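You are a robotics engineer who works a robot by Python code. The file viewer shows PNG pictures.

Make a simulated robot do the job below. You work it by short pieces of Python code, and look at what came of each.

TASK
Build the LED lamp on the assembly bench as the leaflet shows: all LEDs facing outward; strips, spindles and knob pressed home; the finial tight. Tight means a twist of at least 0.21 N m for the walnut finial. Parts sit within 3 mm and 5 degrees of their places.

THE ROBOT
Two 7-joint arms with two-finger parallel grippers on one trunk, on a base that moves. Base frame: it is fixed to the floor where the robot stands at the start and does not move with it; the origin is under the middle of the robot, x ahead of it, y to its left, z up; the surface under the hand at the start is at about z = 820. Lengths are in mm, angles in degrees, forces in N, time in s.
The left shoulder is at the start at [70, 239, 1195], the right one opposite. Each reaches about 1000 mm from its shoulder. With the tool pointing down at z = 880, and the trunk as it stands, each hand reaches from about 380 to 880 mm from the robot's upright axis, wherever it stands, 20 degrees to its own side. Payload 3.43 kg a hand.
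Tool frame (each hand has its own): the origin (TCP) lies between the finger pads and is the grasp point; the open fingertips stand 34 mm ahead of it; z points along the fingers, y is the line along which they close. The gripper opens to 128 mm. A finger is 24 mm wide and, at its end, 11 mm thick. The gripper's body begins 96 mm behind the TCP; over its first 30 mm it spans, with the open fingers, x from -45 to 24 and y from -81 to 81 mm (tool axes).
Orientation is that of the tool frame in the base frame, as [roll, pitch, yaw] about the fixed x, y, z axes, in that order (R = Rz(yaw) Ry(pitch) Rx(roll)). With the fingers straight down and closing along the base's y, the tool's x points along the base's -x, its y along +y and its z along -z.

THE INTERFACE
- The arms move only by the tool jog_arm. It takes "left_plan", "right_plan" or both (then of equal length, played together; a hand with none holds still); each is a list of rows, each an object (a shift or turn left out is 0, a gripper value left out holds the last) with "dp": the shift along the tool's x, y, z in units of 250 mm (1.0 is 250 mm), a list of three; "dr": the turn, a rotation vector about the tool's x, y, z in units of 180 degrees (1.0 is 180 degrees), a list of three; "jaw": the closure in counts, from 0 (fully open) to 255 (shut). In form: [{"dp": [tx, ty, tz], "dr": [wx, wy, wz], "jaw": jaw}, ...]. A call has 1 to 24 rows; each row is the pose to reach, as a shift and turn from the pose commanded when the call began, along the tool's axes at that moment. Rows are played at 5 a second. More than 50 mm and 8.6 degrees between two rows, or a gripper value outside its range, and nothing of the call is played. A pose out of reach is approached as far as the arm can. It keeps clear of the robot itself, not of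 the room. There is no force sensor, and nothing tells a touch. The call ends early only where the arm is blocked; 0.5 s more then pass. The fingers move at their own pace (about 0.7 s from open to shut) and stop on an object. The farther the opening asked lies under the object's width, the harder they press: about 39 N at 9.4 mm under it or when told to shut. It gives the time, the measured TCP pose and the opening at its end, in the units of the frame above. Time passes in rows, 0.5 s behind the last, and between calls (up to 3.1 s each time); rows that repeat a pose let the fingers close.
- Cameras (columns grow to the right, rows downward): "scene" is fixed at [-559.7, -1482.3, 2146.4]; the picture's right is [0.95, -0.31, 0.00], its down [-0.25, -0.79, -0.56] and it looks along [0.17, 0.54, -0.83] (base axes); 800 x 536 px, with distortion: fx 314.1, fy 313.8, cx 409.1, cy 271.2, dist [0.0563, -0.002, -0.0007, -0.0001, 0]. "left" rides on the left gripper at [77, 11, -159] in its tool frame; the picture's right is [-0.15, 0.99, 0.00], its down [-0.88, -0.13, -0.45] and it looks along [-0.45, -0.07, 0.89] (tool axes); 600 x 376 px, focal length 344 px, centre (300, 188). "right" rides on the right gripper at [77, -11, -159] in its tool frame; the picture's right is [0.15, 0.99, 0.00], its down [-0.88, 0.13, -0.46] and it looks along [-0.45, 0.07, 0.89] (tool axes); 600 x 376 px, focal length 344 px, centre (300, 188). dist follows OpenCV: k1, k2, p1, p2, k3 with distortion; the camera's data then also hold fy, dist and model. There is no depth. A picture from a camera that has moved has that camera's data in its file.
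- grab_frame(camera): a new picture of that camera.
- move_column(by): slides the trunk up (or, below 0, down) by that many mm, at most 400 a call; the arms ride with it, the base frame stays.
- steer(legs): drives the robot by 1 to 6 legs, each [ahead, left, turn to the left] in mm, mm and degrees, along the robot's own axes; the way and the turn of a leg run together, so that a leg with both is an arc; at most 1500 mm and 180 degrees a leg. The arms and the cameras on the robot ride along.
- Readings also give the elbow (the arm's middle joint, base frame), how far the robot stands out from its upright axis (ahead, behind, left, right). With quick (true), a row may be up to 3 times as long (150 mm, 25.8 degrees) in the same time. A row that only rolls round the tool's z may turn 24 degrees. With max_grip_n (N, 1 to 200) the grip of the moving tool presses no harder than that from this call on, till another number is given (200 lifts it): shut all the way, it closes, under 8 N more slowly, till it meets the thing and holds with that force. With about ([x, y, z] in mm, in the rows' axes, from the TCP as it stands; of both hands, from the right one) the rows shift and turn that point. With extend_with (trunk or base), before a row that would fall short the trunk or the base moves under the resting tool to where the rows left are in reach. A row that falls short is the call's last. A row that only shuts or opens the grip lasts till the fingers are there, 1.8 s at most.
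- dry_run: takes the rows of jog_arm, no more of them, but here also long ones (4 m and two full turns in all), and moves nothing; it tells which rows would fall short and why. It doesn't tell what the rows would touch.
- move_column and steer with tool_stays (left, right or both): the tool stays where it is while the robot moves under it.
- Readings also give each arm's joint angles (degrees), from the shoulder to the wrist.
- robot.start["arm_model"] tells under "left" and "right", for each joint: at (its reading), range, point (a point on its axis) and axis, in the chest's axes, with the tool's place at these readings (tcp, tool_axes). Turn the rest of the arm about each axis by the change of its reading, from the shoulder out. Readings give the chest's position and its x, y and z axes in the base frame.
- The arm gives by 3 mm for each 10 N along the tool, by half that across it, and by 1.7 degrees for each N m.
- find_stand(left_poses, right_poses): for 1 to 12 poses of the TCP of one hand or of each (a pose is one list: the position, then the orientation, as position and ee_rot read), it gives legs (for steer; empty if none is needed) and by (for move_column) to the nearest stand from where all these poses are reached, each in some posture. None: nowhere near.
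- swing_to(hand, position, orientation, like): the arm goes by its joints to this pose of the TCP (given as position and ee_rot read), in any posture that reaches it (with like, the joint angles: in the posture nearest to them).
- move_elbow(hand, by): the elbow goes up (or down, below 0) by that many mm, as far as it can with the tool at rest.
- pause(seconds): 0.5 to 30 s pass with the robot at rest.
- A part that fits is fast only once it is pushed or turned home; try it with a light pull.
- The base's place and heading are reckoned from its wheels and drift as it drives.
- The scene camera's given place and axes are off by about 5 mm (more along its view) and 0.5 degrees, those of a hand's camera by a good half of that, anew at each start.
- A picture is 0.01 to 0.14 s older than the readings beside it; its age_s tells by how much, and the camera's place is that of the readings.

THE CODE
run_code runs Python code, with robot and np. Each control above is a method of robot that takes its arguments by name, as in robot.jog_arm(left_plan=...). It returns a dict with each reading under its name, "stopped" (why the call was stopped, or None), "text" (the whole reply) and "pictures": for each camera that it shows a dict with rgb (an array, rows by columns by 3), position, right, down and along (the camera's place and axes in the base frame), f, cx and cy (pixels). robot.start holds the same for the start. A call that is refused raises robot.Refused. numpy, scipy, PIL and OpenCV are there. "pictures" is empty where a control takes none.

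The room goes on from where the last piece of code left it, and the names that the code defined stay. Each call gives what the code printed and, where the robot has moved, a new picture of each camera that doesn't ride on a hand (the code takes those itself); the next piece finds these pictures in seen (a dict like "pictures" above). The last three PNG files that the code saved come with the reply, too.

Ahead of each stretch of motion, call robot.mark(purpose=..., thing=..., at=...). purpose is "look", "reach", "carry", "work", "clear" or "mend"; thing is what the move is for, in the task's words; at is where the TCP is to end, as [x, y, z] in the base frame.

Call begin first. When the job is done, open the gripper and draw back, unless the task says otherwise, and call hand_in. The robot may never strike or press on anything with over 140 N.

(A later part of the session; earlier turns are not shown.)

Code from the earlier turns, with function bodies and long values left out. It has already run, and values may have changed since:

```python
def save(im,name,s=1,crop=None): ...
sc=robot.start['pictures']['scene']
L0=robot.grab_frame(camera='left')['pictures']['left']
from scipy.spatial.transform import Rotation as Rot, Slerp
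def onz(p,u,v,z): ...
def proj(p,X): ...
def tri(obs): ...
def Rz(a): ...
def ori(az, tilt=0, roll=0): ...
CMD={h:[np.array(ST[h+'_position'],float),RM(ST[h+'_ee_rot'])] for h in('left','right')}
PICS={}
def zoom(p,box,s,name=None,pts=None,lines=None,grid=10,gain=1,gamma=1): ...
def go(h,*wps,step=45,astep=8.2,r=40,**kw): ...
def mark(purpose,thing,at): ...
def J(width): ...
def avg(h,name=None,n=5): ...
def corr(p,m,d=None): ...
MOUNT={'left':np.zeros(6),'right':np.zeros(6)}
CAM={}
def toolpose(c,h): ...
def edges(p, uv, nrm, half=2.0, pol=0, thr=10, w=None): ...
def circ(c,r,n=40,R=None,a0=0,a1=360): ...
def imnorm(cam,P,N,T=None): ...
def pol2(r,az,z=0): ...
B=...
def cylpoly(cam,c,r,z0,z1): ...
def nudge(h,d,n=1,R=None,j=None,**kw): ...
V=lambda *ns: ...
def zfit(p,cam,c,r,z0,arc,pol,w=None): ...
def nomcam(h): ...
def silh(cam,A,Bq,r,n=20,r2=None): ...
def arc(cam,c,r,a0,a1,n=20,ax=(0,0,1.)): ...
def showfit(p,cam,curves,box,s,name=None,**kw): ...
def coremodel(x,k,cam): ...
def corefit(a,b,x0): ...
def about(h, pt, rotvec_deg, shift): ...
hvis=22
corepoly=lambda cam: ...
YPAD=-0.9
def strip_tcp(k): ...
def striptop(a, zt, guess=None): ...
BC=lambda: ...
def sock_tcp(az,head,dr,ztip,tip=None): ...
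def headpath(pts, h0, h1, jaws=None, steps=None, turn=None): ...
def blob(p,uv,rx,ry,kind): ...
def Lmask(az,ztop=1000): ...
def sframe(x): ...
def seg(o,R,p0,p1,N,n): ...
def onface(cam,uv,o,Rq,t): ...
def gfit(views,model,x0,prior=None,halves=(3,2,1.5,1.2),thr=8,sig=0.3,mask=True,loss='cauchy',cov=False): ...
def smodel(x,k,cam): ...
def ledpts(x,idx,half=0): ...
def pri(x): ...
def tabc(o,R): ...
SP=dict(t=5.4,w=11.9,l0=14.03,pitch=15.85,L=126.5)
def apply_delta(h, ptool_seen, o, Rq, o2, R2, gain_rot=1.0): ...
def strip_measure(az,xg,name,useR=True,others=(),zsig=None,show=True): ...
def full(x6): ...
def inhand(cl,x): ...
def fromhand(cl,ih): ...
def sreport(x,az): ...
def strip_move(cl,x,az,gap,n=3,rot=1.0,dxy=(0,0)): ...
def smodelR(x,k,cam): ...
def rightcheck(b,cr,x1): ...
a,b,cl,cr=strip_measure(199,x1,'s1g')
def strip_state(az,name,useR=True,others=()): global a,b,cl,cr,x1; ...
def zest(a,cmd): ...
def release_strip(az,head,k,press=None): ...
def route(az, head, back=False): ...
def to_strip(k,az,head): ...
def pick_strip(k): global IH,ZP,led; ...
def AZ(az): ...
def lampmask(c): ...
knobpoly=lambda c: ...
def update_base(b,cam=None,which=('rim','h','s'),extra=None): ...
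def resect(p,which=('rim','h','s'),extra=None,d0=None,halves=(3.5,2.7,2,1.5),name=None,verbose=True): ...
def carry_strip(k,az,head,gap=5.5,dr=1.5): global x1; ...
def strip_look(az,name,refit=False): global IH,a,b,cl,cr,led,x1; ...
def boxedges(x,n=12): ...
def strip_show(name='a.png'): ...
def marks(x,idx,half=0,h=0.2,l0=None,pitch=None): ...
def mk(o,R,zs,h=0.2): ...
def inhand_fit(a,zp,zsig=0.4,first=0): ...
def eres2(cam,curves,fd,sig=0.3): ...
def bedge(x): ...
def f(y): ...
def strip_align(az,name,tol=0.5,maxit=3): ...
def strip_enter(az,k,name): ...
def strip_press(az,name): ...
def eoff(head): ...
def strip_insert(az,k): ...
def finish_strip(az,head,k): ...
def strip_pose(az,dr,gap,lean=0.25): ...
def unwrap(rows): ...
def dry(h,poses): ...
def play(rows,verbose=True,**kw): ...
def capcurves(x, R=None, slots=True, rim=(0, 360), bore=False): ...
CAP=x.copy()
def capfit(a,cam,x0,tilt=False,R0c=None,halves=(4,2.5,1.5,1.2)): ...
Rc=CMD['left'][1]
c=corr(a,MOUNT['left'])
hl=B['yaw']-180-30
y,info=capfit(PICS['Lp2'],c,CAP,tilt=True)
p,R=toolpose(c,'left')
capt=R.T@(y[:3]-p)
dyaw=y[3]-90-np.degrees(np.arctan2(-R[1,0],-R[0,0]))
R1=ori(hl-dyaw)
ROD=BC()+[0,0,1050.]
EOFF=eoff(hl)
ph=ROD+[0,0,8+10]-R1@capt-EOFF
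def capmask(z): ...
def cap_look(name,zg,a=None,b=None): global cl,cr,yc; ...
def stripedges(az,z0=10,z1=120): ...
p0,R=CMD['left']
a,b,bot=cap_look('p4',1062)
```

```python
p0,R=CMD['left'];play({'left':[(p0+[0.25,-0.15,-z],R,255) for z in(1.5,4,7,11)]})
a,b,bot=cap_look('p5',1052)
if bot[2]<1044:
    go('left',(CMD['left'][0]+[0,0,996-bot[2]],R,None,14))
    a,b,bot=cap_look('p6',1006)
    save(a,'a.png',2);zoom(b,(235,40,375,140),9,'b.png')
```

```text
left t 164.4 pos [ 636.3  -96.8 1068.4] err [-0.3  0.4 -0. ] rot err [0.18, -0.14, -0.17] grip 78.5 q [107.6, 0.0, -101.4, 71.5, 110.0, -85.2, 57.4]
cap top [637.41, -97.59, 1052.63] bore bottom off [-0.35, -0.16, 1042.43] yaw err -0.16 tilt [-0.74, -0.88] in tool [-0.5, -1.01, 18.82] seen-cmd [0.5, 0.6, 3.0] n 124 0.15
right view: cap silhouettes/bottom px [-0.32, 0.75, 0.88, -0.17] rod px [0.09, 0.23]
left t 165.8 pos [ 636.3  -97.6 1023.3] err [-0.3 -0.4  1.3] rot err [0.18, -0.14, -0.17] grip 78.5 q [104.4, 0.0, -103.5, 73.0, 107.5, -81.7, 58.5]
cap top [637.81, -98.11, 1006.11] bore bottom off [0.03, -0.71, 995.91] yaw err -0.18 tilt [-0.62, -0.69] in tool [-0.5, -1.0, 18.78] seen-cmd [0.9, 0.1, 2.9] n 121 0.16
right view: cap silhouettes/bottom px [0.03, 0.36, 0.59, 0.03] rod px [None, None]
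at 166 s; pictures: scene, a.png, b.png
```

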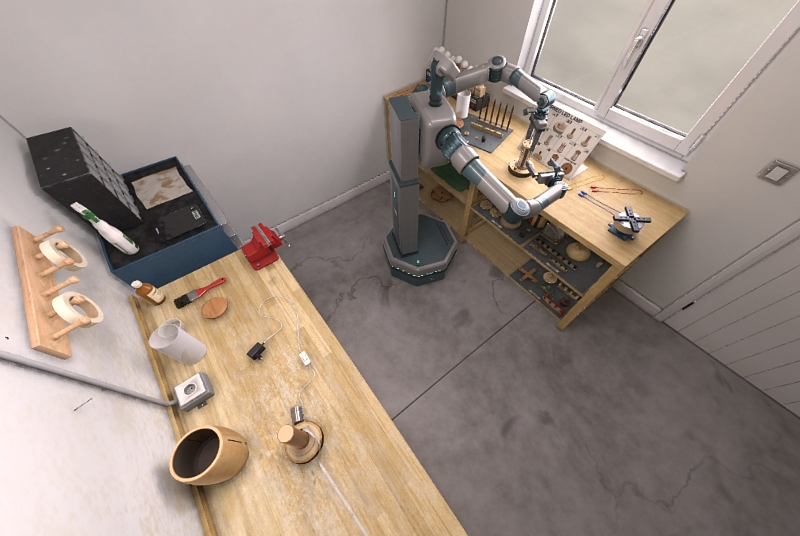

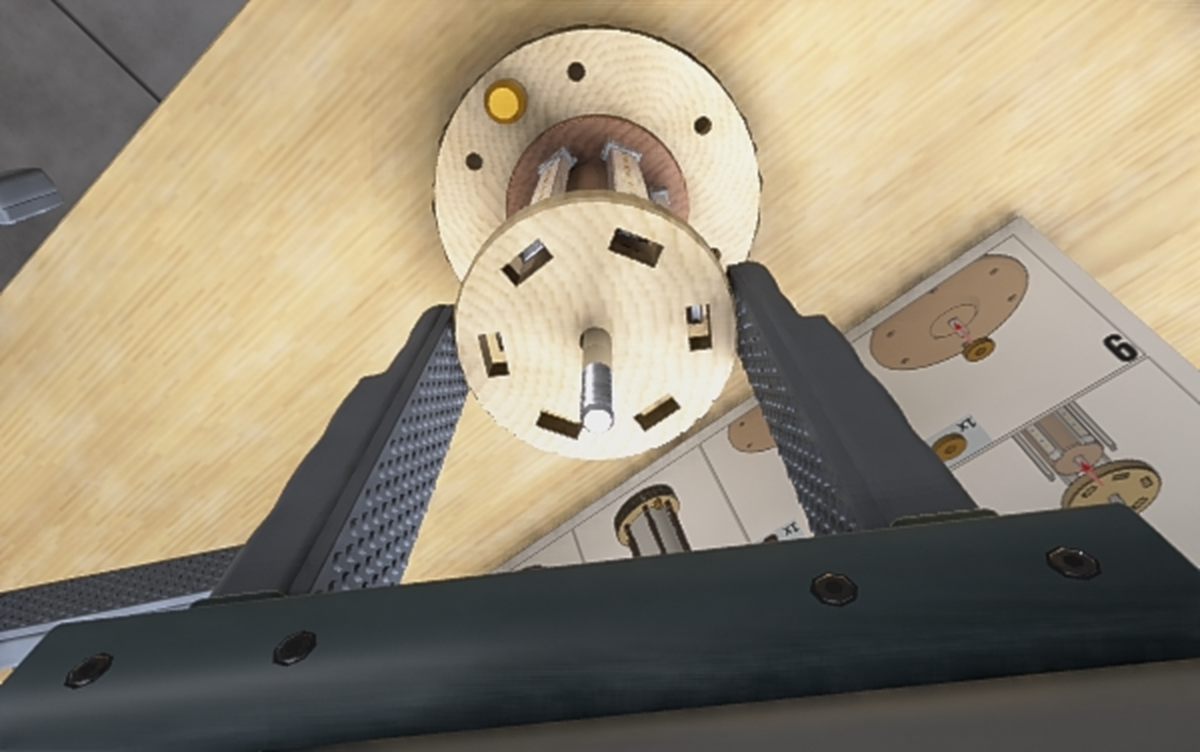

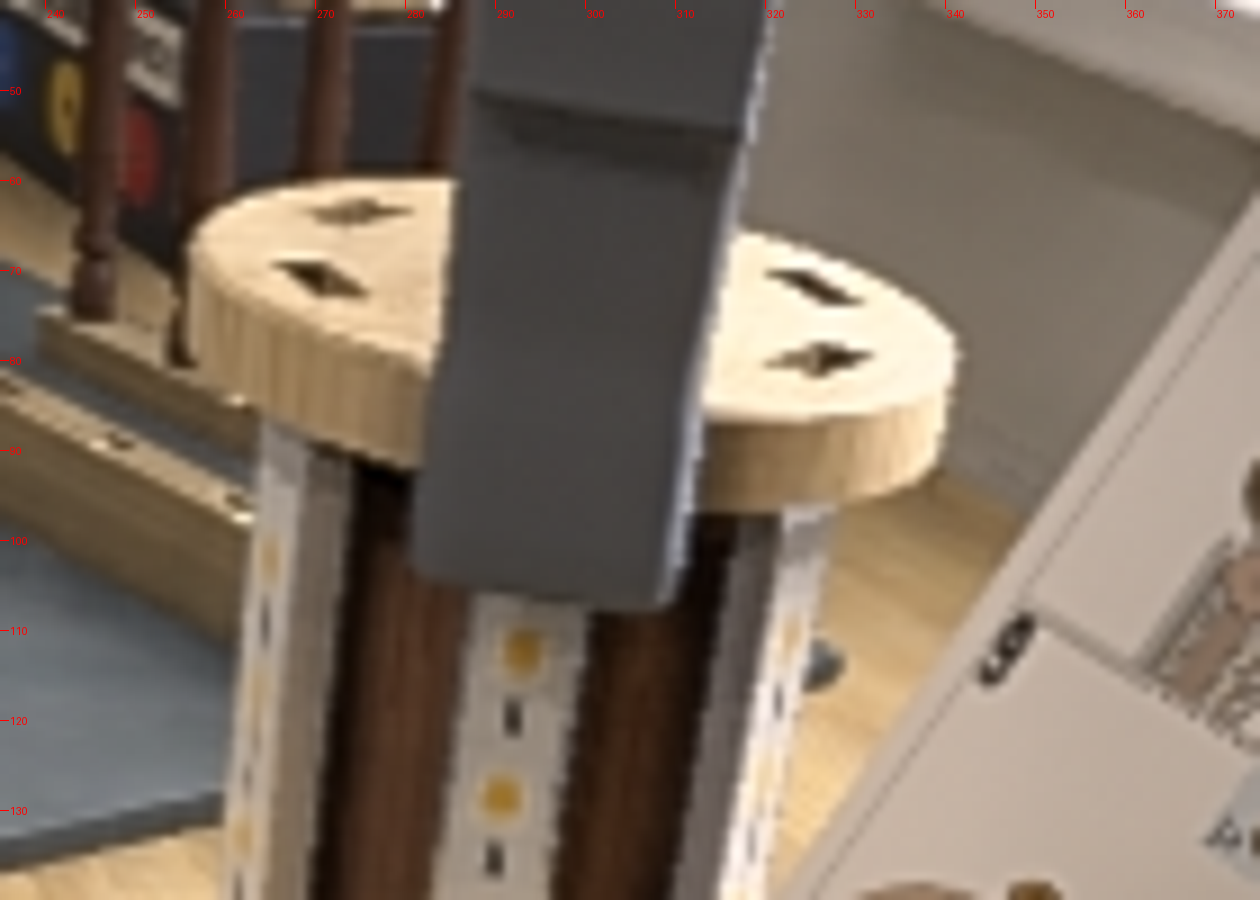

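```python
print('core top from side',zfit(PICS['Rs6k'],resect(PICS['Rs6k'],('rim','h'),lampmask,verbose=False),BC(),22.6,987.5,(15,50),0))
p0,R=CMD['left'];R=Rz(0.15)@R;play({'left':[(p0+[0,0.5,-z],R,255) for z in(2,5,8,10.5,12)]})
a,b,bot=cap_look('p7',998)
zoom(a,(215,85,385,240),7,'a.png');zoom(b,(235,40,375,140),9,'b.png')
```

```text
core top from side 985.29
left t 166.9 pos [ 636.4  -97.8 1014.4] err [-0.2 -1.1  4.4] rot err [0.08, -0.12, 0.18] grip 78.5 q [103.7, 0.1, -103.7, 73.2, 106.9, -81.1, 59.1]
cap top [637.61, -97.51, 997.95] bore bottom off [-0.14, -0.11, 987.75] yaw err 0.39 tilt [-0.82, -0.67] in tool [-0.5, -0.96, 18.83] seen-cmd [0.7, 0.2, 6.8] n 121 0.18
right view: cap silhouettes/bottom px [-0.35, 0.9, 0.84, 0.87] rod px [None, None]
at 167 s; pictures: scene, a.png, b.png
```

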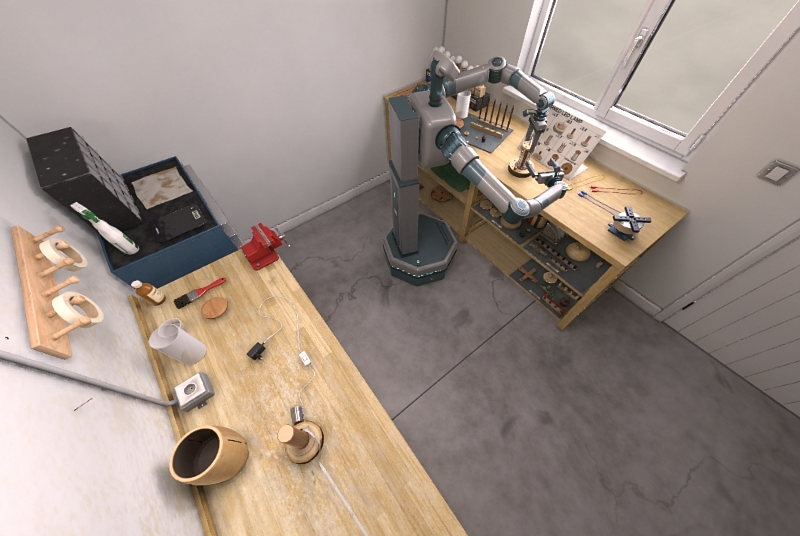

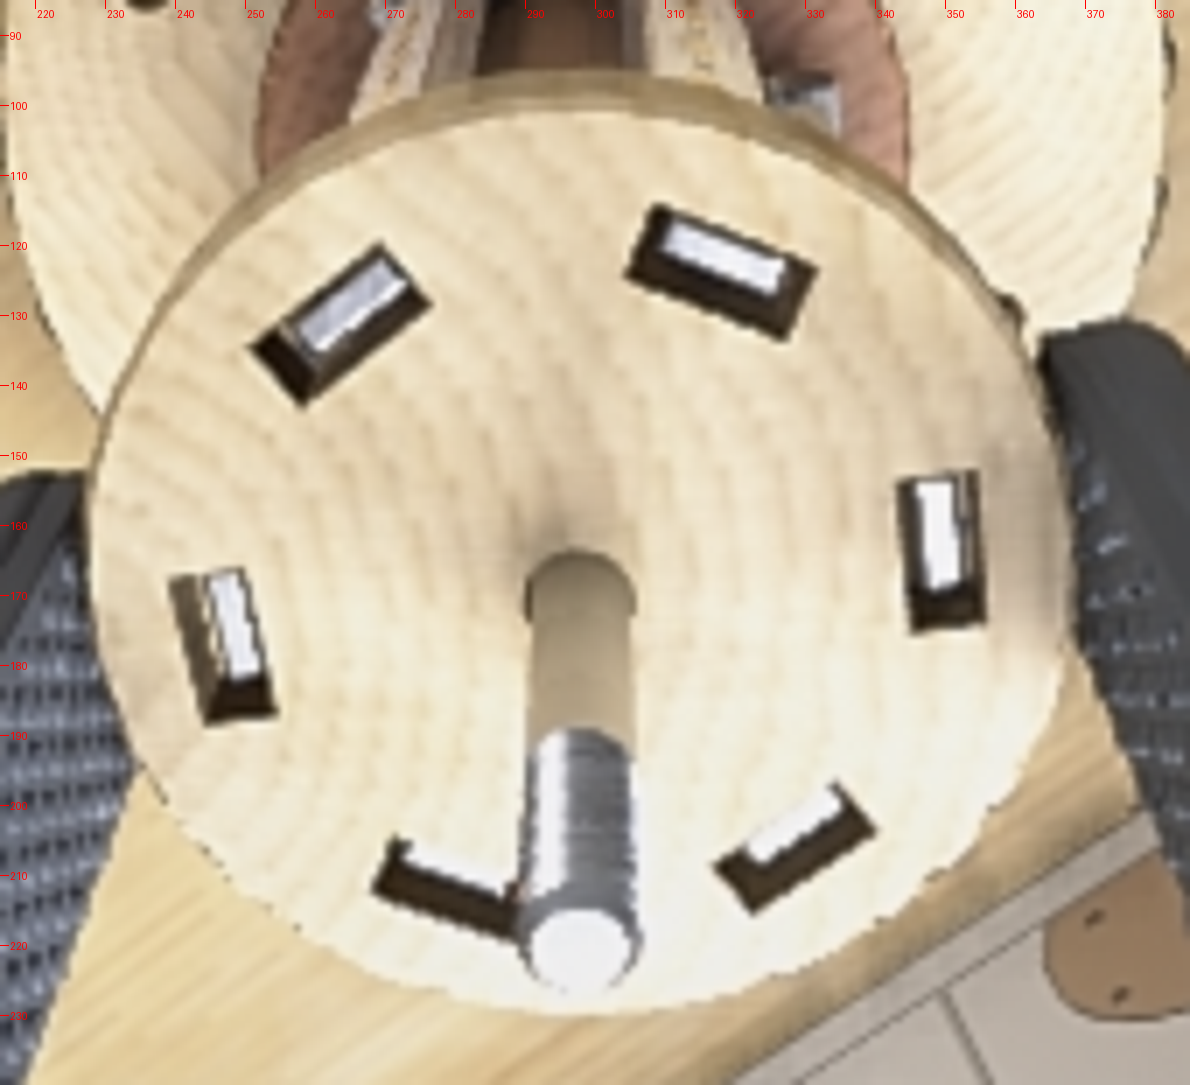

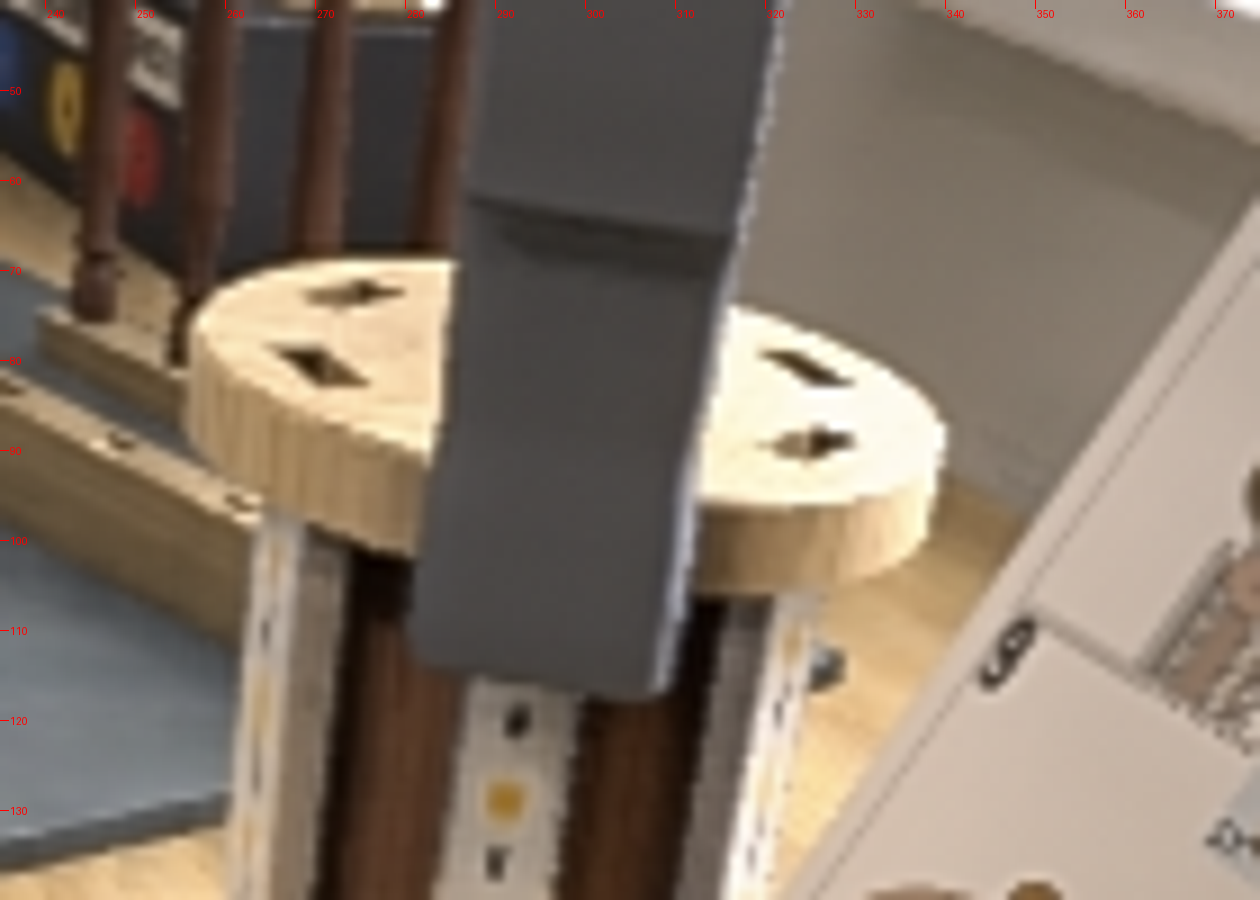

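```python
CAM['Ls6a']=corr(PICS['Ls6a'],MOUNT['left']);CAM['Lc2']=corr(PICS['Lc2'],MOUNT['left'])
c=CAM['L0'];print(onz(c,389.5,118,828),[onz(c,421.5,156,z) for z in(970,980,990,1000)])
def dmodel(x,k,cam):
    # x: cx,cy,ztop,router,rinner
    T=np.array([x[0],x[1],x[2]]);Bt=np.array([x[0],x[1],828.])
    if k==0: return [(*arc(cam,Bt,x[3],-70,70,30),-1),(*arc(cam,T,x[3],110,250,30),0),(*arc(cam,T,x[4],-80,80,30),0)]+[(*s_,0) for s_ in silh(cam,Bt+[0,0,10],T-[0,0,40],x[3])]
    if k==1: return [(*arc(cam,T,x[3],0,360,120),-1)]
    return [(*arc(cam,Bt,x[3],-70,70,30),-1)]+[(*s_,-1) for s_ in silh(cam,Bt+[0,0,10],T-[0,0,40],x[3])]
x,info=gfit(V('L0','Lc1','Ls6a'),dmodel,[523,602,985,47,44],halves=(8,5,3,2,1.5),cov=True);print(x.round(2).tolist(),info);DIF=x.copy()
I1=showfit(L0,CAM['L0'],dmodel(x,0,CAM['L0']),(340,75,480,210),6);I2=showfit(PICS['Lc1'],CAM['Lc1'],dmodel(x,1,CAM['Lc1']),(210,0,420,110),4)
I1.save('a.png');I2.save('b.png')
print('box corner',tri([(CAM['Lc1'],435,119.5),(CAM['Lk1'],499,157)]))
print('maple block',tri([(CAM['Lc1'],481,120),(CAM['L0'],432,228)]))
for u in[(413,297),(390,276),(338,257)]: print([onz(sc,380+u[0]/4,u[1]/4,z).round() for z in(1000,1050,1100)])
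save(avg('scene',None,4),'c.png',9,(435,40,535,150))
```

```text
[519.7 597.4 828. ] [array([523.6, 599.9, 970. ]), array([519.1, 596.8, 980. ]), array([514.6, 593.6, 990. ]), array([ 510.1,  590.5, 1000. ])]
[518.55, 593.26, 986.36, 47.07, 43.92] [[(30, 0.61), (9, 0.16), (23, -0.05), (20, -0.09), (20, -0.15)], [(59, -0.15)], [(30, 1.05), (20, -0.13), (20, 0.14)], [0.05, 0.06, 0.28, 0.05, 0.13]]
box corner (array([657.9, 606.3, 850.2]), [17.00309925623191, 17.00309925623223])
maple block (array([678.6, 639.7, 894.8]), [1.7397079085774156, 1.7397079085773766])
[array([ 738.,  772., 1000.]), array([ 681.,  673., 1050.]), array([ 625.,  575., 1100.])]
[array([ 731.,  858., 1000.]), array([ 674.,  756., 1050.]), array([ 618.,  654., 1100.])]
[array([ 668.,  958., 1000.]), array([ 614.,  852., 1050.]), array([ 561.,  745., 1100.])]
at 167 s; pictures: a.png, b.png, c.png
```

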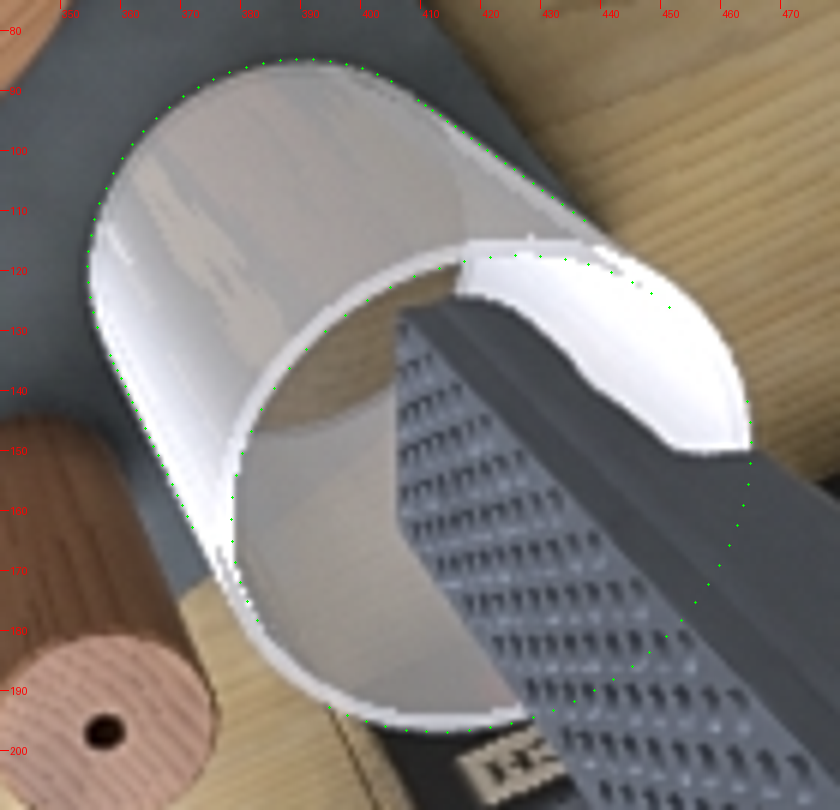

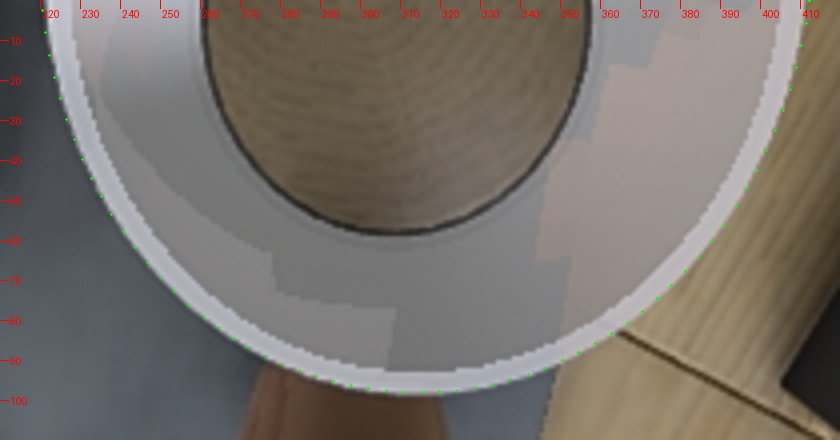

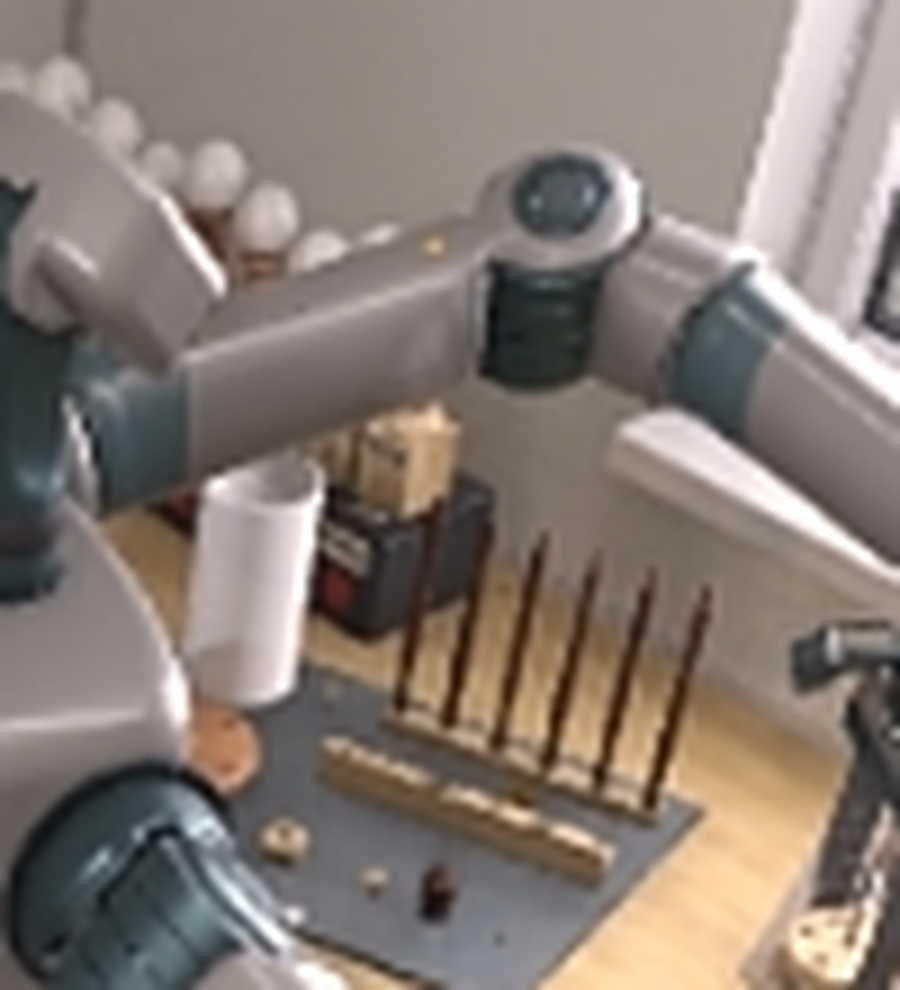

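```python
p0,R=CMD['left'];p0=p0.copy()
mark('clear','cap',p0+[0,0,90])
play({'left':[(p0+[0,0,3],R,255),(p0+[0,0,3],R,J(92)),(p0+[0,0,3],R,J(92))]},verbose=False)
Rd=ori(-5);pd=np.array([DIF[0],DIF[1],DIF[2]-2])-eoff(-5)-Rd@[-0.5,YPAD,0]
mark('reach','diffuser',pd)
go('left',(p0+[0,0,35],R,None,25),(p0+[0,0,100],R),((560,300,1105),ori(-8),J(104)),(pd+[0,0,105],Rd,J(112)),(pd+[0,0,56],Rd,J(112),25),r=25)
a=avg('left','Ld1',3);b=avg('right','Rd1',4);update_base(b,which=('rim','h'),extra=capmask(998))
save(a,'a.png',2);save(b,'b.png',2)
```

```text
left t 173.6 pos [ 518.6  591.7 1038.4] err [ 0.4 -2.  -0.2] rot err [-0.11, -0.09, -0.1] grip 111.6 q [116.6, 77.9, -110.2, 94.2, 95.9, -95.2, 10.5]
base [637.83, -97.65, 198.58] moved [-0.07, -0.38, -0.01] med 0.14
at 174 s; pictures: scene, a.png, b.png
```

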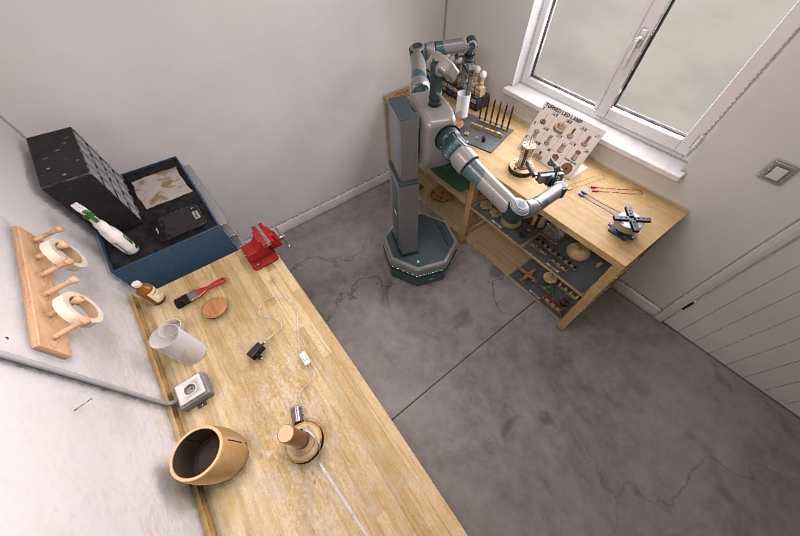

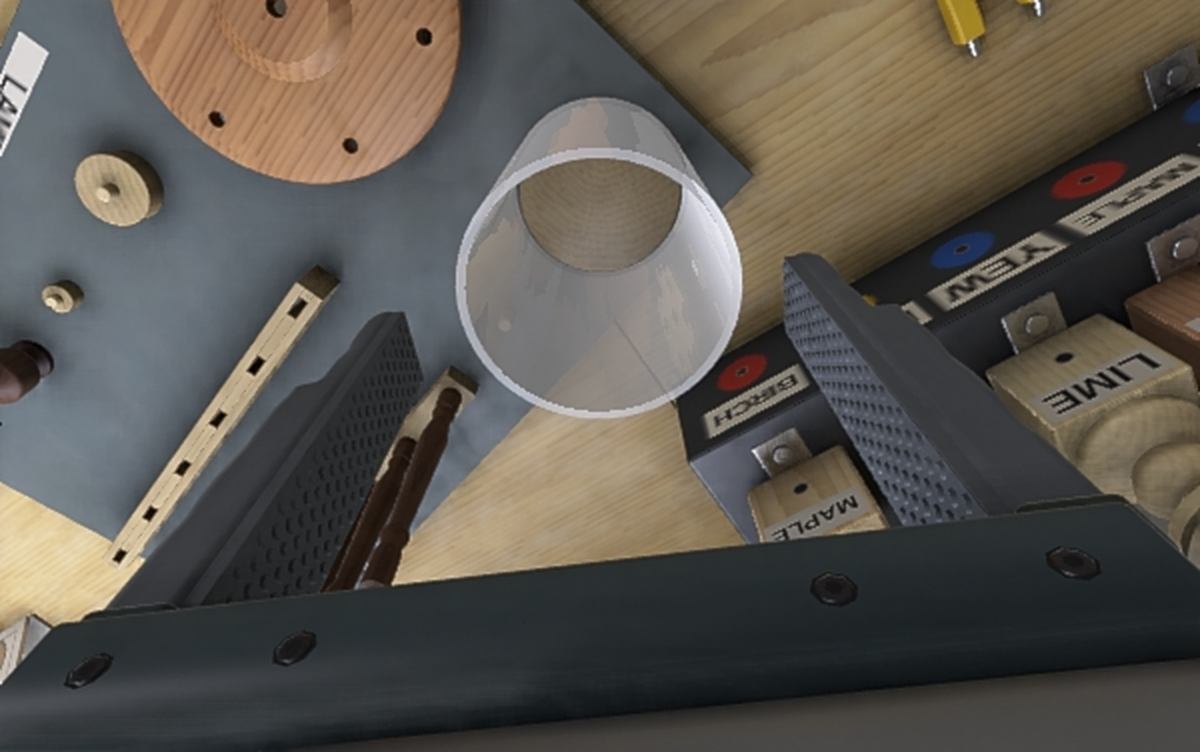

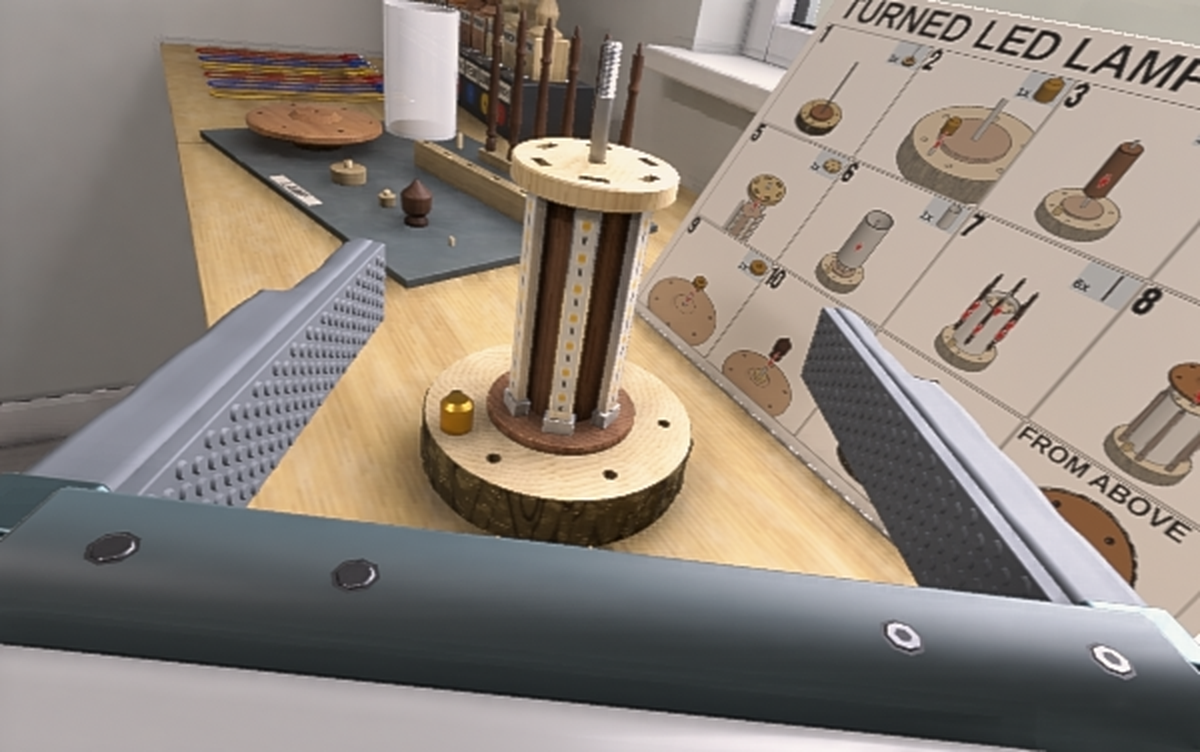

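```python
DH=160.;DRO=47.1;DRI=44.0
def tube(x,k,cam):
    # x: bottom centre, lean (mm at the top)
    A=np.array(x[:3]);ax=np.array([x[3]/DH,x[4]/DH,1]);ax/=np.linalg.norm(ax);T=A+DH*ax
    if k==0: return [(*arc(cam,A,DRO,-50,50,30,ax),0),(*arc(cam,T,DRO,60,300,60,ax),0),(*arc(cam,T,DRI,-60,60,30,ax),0)]+[(*s_,0) for s_ in silh(cam,A+10*ax,T-60*ax,DRO)]
    return [(*arc(cam,A,DRO,-75,75,30,ax),0)]+[(*s_,0) for s_ in silh(cam,A+2*ax,A+hvis*ax,DRO)]
a=PICS['Ld1'];c=corr(a,MOUNT['left']);x,info=gfit([(a,c)],tube,[DIF[0],DIF[1],826.5,0,0],prior=lambda x:x[3:]*3,halves=(4,2.5,1.5,1.2));p,R=toolpose(c,'left');t=R.T@(x[:3]+[0,0,DH]-p);print(x,info,t)
pd=CMD['left'][0]+Rd@(t-[-0.8,YPAD,-2])
go('left',(pd,Rd,J(104),22))
play({'left':[(pd,Rd,255)]},max_grip_n=20)
a=avg('left','Ld2',3);c=corr(a,MOUNT['left']);x,info=gfit([(a,c)],tube,x,prior=lambda x:x[3:]*1,halves=(4,2.5,1.5,1.2));p,R=toolpose(c,'left');print(x,info,R.T@(x[:3]-p),R.T@(x[:3]+[x[3],x[4],DH]-p))
showfit(a,c,tube(x,0,c),(170,30,430,270),5,'a.png')
```

```text
[519.7 593.8 823.6  -0.1  -0.1] [[(30, 0.13), (60, 0.02), (30, 0.07), (20, -0.25), (20, -0.15)]] [-0.9  0.1 56.2]
left t 174.8 pos [518.3 594.9 980.2] err [-0.1  0.2 -0.2] rot err [-0.09, 0.11, -0.2] grip 103.3 q [110.4, 78.5, -111.3, 95.0, 93.9, -88.3, 10.5]
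left t 175.8 pos [517.2 593.9 979.7] err [-1.2 -0.8 -0.7] rot err [-0.08, 0.21, -0.2] grip 92.9 q [110.3, 78.5, -111.3, 95.1, 93.9, -88.3, 10.6]
[519.3 592.9 824.3  -0.3   0.1] [[(30, 0.17), (37, 0.02), (26, 0.06), (20, -0.25), (20, -0.18)]] [ -1.1  -0.6 157.5] [-0.3 -0.9 -2.5]
at 176 s; pictures: scene, a.png
```

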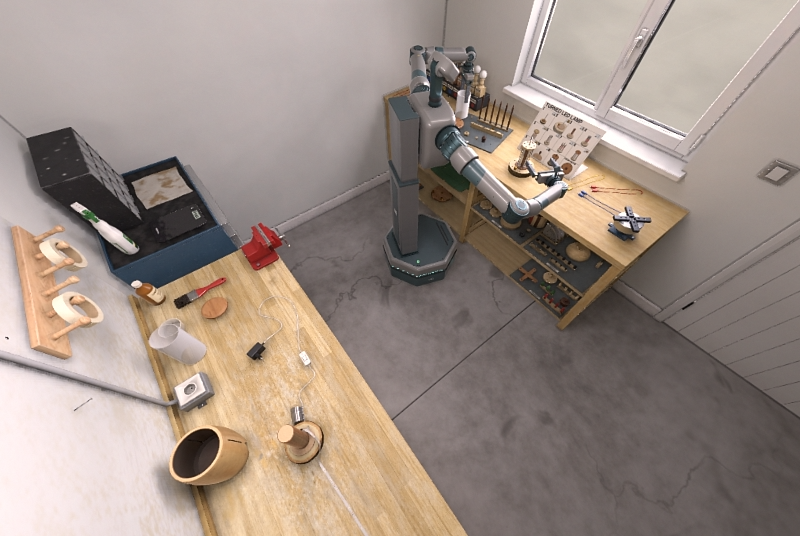

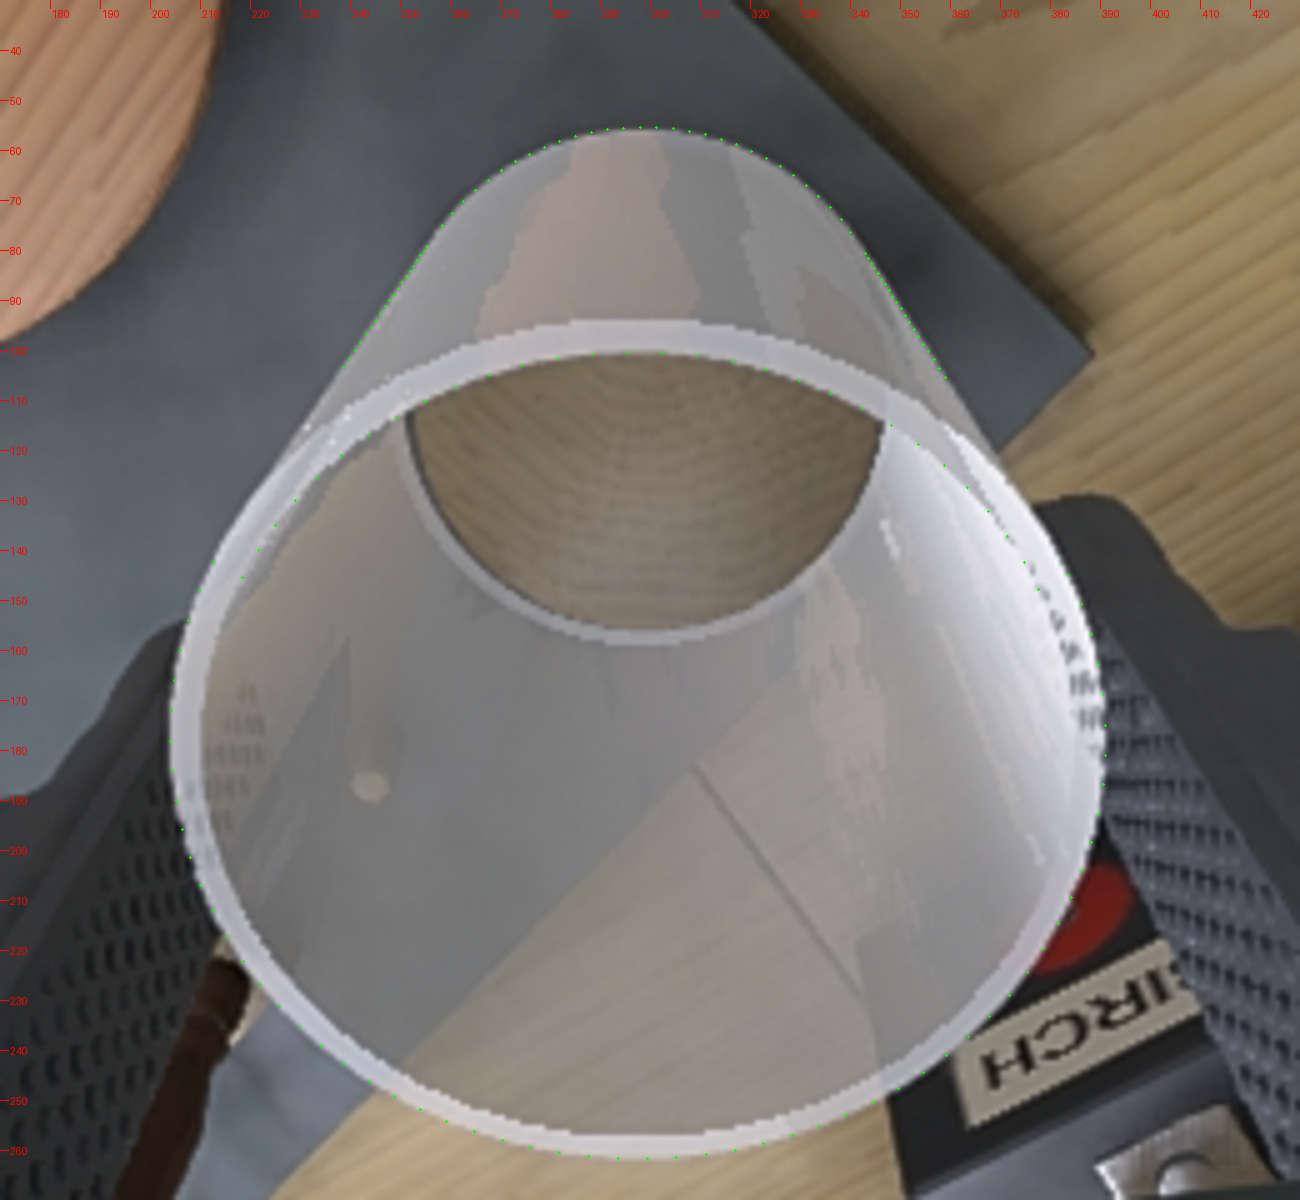

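```python
tb=np.array([-1.0,-0.7,157.5]);R1=ori(-10);EOFF=eoff(-10)
ph=BC()+[0,0,1010]-R1@tb-EOFF;p0=CMD['left'][0].copy()
wps=[(p0+[0,0,25],Rd,None,12),(p0+[0,0,90],Rd,None,35),((515,400,1160),Rd),(ph+[-25,100,62],R1),(ph+[0,0,62],R1,None,30),(ph,R1,None,16)]
print(dry('left',[(w[0],w[1]) for w in wps]+[(ph-[0,0,165],R1)]))
mark('carry','diffuser',ph-[0,0,158])
go('left',*wps,r=20)
def tubemask(z): return lambda c:lampmask(c)+[cylpoly(c,BC(),42,986,999),cylpoly(c,BC(),49.5,z-1,z+162)]
def tube_look(name,zg):
    global cl,cr,xt,hvis
    a=avg('left','L'+name,4);b=avg('right','R'+name,4);hvis=min(1060-zg,150)
    cl=resect(a,('rim','h'),tubemask(zg),verbose=False,name='eL'+name);cr=resect(b,('rim','h'),tubemask(zg),verbose=False,name='eR'+name)
    p,R=toolpose(cl,'left');A=p+R@tb;T=p+R@[-0.3,-0.9,-2.5]
    xt,info=gfit([(a,cl),(b,cr)],tube,np.r_[A,(T-A)[:2]],halves=(2.5,1.5,1.2),thr=5)
    print('foot off',(xt[:3]-BC()).round(2).tolist(),'lean mm',xt[3:].round(2).tolist(),'by hand pose',(A-BC()).round(2).tolist(),'seen-cmd',(p-CMD['left'][0]).round(1).tolist(),cl['n'],cl['med'].round(2),cr['n'],info)
    I1=showfit(a,cl,tube(xt,0,cl),(200,10,400,190),4);v=proj(cr,xt[:3]);y0=max(0,int(v[1])-70);I2=showfit(b,cr,tube(xt,1,cr),(215,y0,375,y0+120),6)
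    save(np.hstack([np.array(I1),np.array(I2)]),'a.png');return a,b
a,b=tube_look('d3',1010)
```

```text
every row is in reach
left t 183.2 pos [ 637.1  -97.2 1165. ] err [ 0.2  0.2 -0.7] rot err [0.2, -0.03, 0.2] grip 92.9 q [115.2, -1.7, -99.4, 64.2, 116.7, -92.2, 54.4]
foot off [2.11, -0.86, 1010.94] lean mm [-2.3, -0.17] by hand pose [0.91, -0.61, 1011.04] seen-cmd [0.6, -0.2, 2.8] 116 0.11 139 [[(24, -0.04), (37, -0.04), (20, -0.0), (20, -0.11), (20, -0.03)], [(9, 0.07), (18, -0.07), (19, -0.8)]]
at 183 s; pictures: scene, a.png
```

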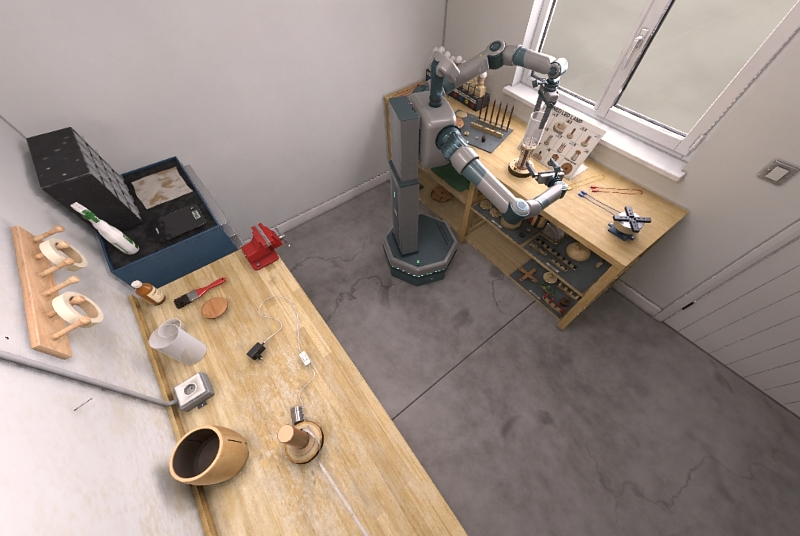

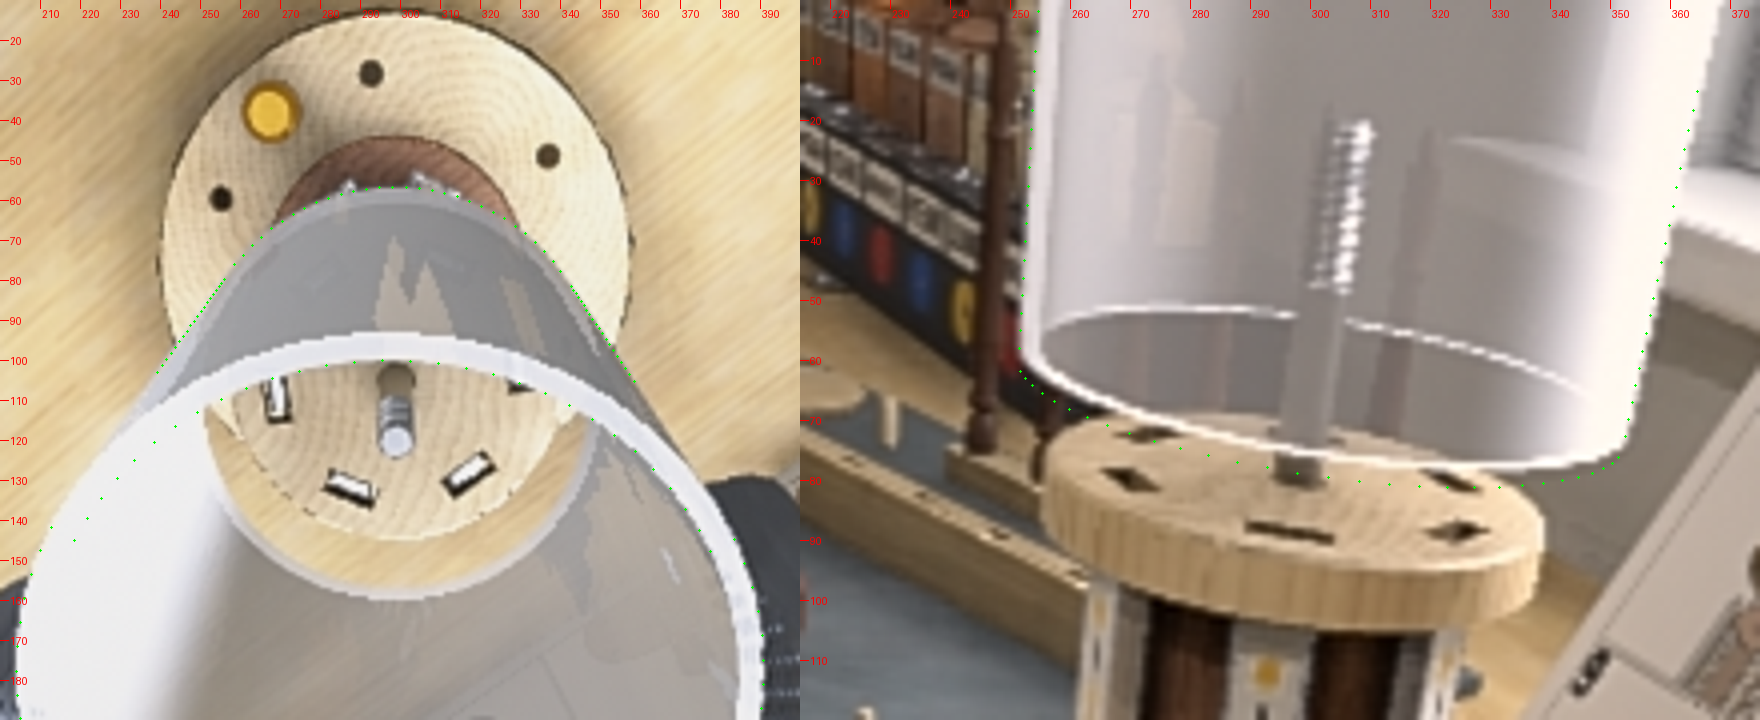

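```python
def tube2(x,k,cam):
    global DH,DRO
    DH=x[5];DRO=x[6];return tube(x[:5],k,cam)
x,info=gfit([(a,cl),(b,cr)],tube2,np.r_[xt[:2],1013.5,xt[3:],157.5,47.1],halves=(2.5,1.5,1.2),thr=5,cov=True);print(x.round(2).tolist(),info)
DH,DRO=x[5],x[6];p,R=toolpose(cl,'left');tb=R.T@(x[:3]-p);tt=R.T@(x[:3]+[x[3],x[4],DH]-p);print(tb,tt,(x[:3]-BC()))
```

```text
[640.21, -98.63, 1013.35, -2.37, -0.11, 156.86, 47.42] [[(26, -0.13), (37, -0.04), (20, -0.11), (20, 0.09), (20, 0.19)], [(25, 0.01), (17, -0.03), (19, -0.09)], [0.06, 0.07, 0.08, 0.09, 0.11, 0.16, 0.04]]
[ -2.5  -0.8 155.2] [-0.4 -1.  -1.7] [   2.4   -1.  1013.3]
at 183 s; pictures: none, as the robot has not moved
```

```python
def tube_look(name,zg):
    global cl,cr,xt,hvis
    a=avg('left','L'+name,4);b=avg('right','R'+name,4);hvis=min(1060-zg,110)
    cl=resect(a,('rim','h'),tubemask(zg),verbose=False,name='eL'+name);cr=resect(b,('rim','h'),tubemask(zg),verbose=False,name='eR'+name)
    p,R=toolpose(cl,'left');A=p+R@tb;T=p+R@tt
    xt,info=gfit([(a,cl),(b,cr)],tube,np.r_[A,(T-A)[:2]],halves=(2,1.5,1.2),thr=5)
    print('foot off',(xt[:3]-BC()).round(2).tolist(),'lean mm',xt[3:].round(2).tolist(),'by hand pose',(A-BC()).round(2).tolist(),(T-A)[:2].round(2).tolist(),'seen-cmd',(p-CMD['left'][0]).round(1).tolist(),cl['n'],cl['med'].round(2),cr['n'],info)
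    I1=showfit(a,cl,tube(xt,0,cl),(200,10,400,190),4);v=proj(cr,xt[:3]);y0=max(0,int(v[1])-70);I2=showfit(b,cr,tube(xt,1,cr),(205,y0,365,y0+120),6)
    save(np.hstack([np.array(I1),np.array(I2)]),'a.png');return a,b
def tube_corr(x,z,rot=1):
    ax=np.array([x[3],x[4],DH]);ax/=np.linalg.norm(ax);Q=Rot.align_vectors([ax],[[0,0,1.]])[0].as_matrix()
    return apply_delta('left',toolpose(cl,'left')[0],np.array(x[:3]),Q,BC()+[0,0,z],np.eye(3),rot)
p,R=tube_corr(x,1003)
go('left',(p,R,None,5),(p-[0,0,25],R,None,14),(p-[0,0,125],R,None,25),(p-[0,0,141],R,None,9),r=3)
a,b=tube_look('d4',862)
```

```text
left t 185.9 pos [ 636.2  -96.4 1014.9] err [-0.7 -0.   0.5] rot err [-0.04, -0.14, 0.1] grip 92.9 q [105.2, -0.1, -105.8, 72.9, 109.8, -79.9, 59.2]
foot off [-0.19, 0.22, 861.68] lean mm [-0.13, 0.2] by hand pose [0.14, 0.16, 861.48] [-0.45, 0.25] seen-cmd [0.3, 0.2, 2.3] 115 0.17 125 [[(26, -0.07), (37, 0.08), (21, -0.03), (20, 0.13), (20, -0.04)], [(30, 0.22), (19, 0.28), (20, -0.15)]]
at 186 s; pictures: scene, a.png
```

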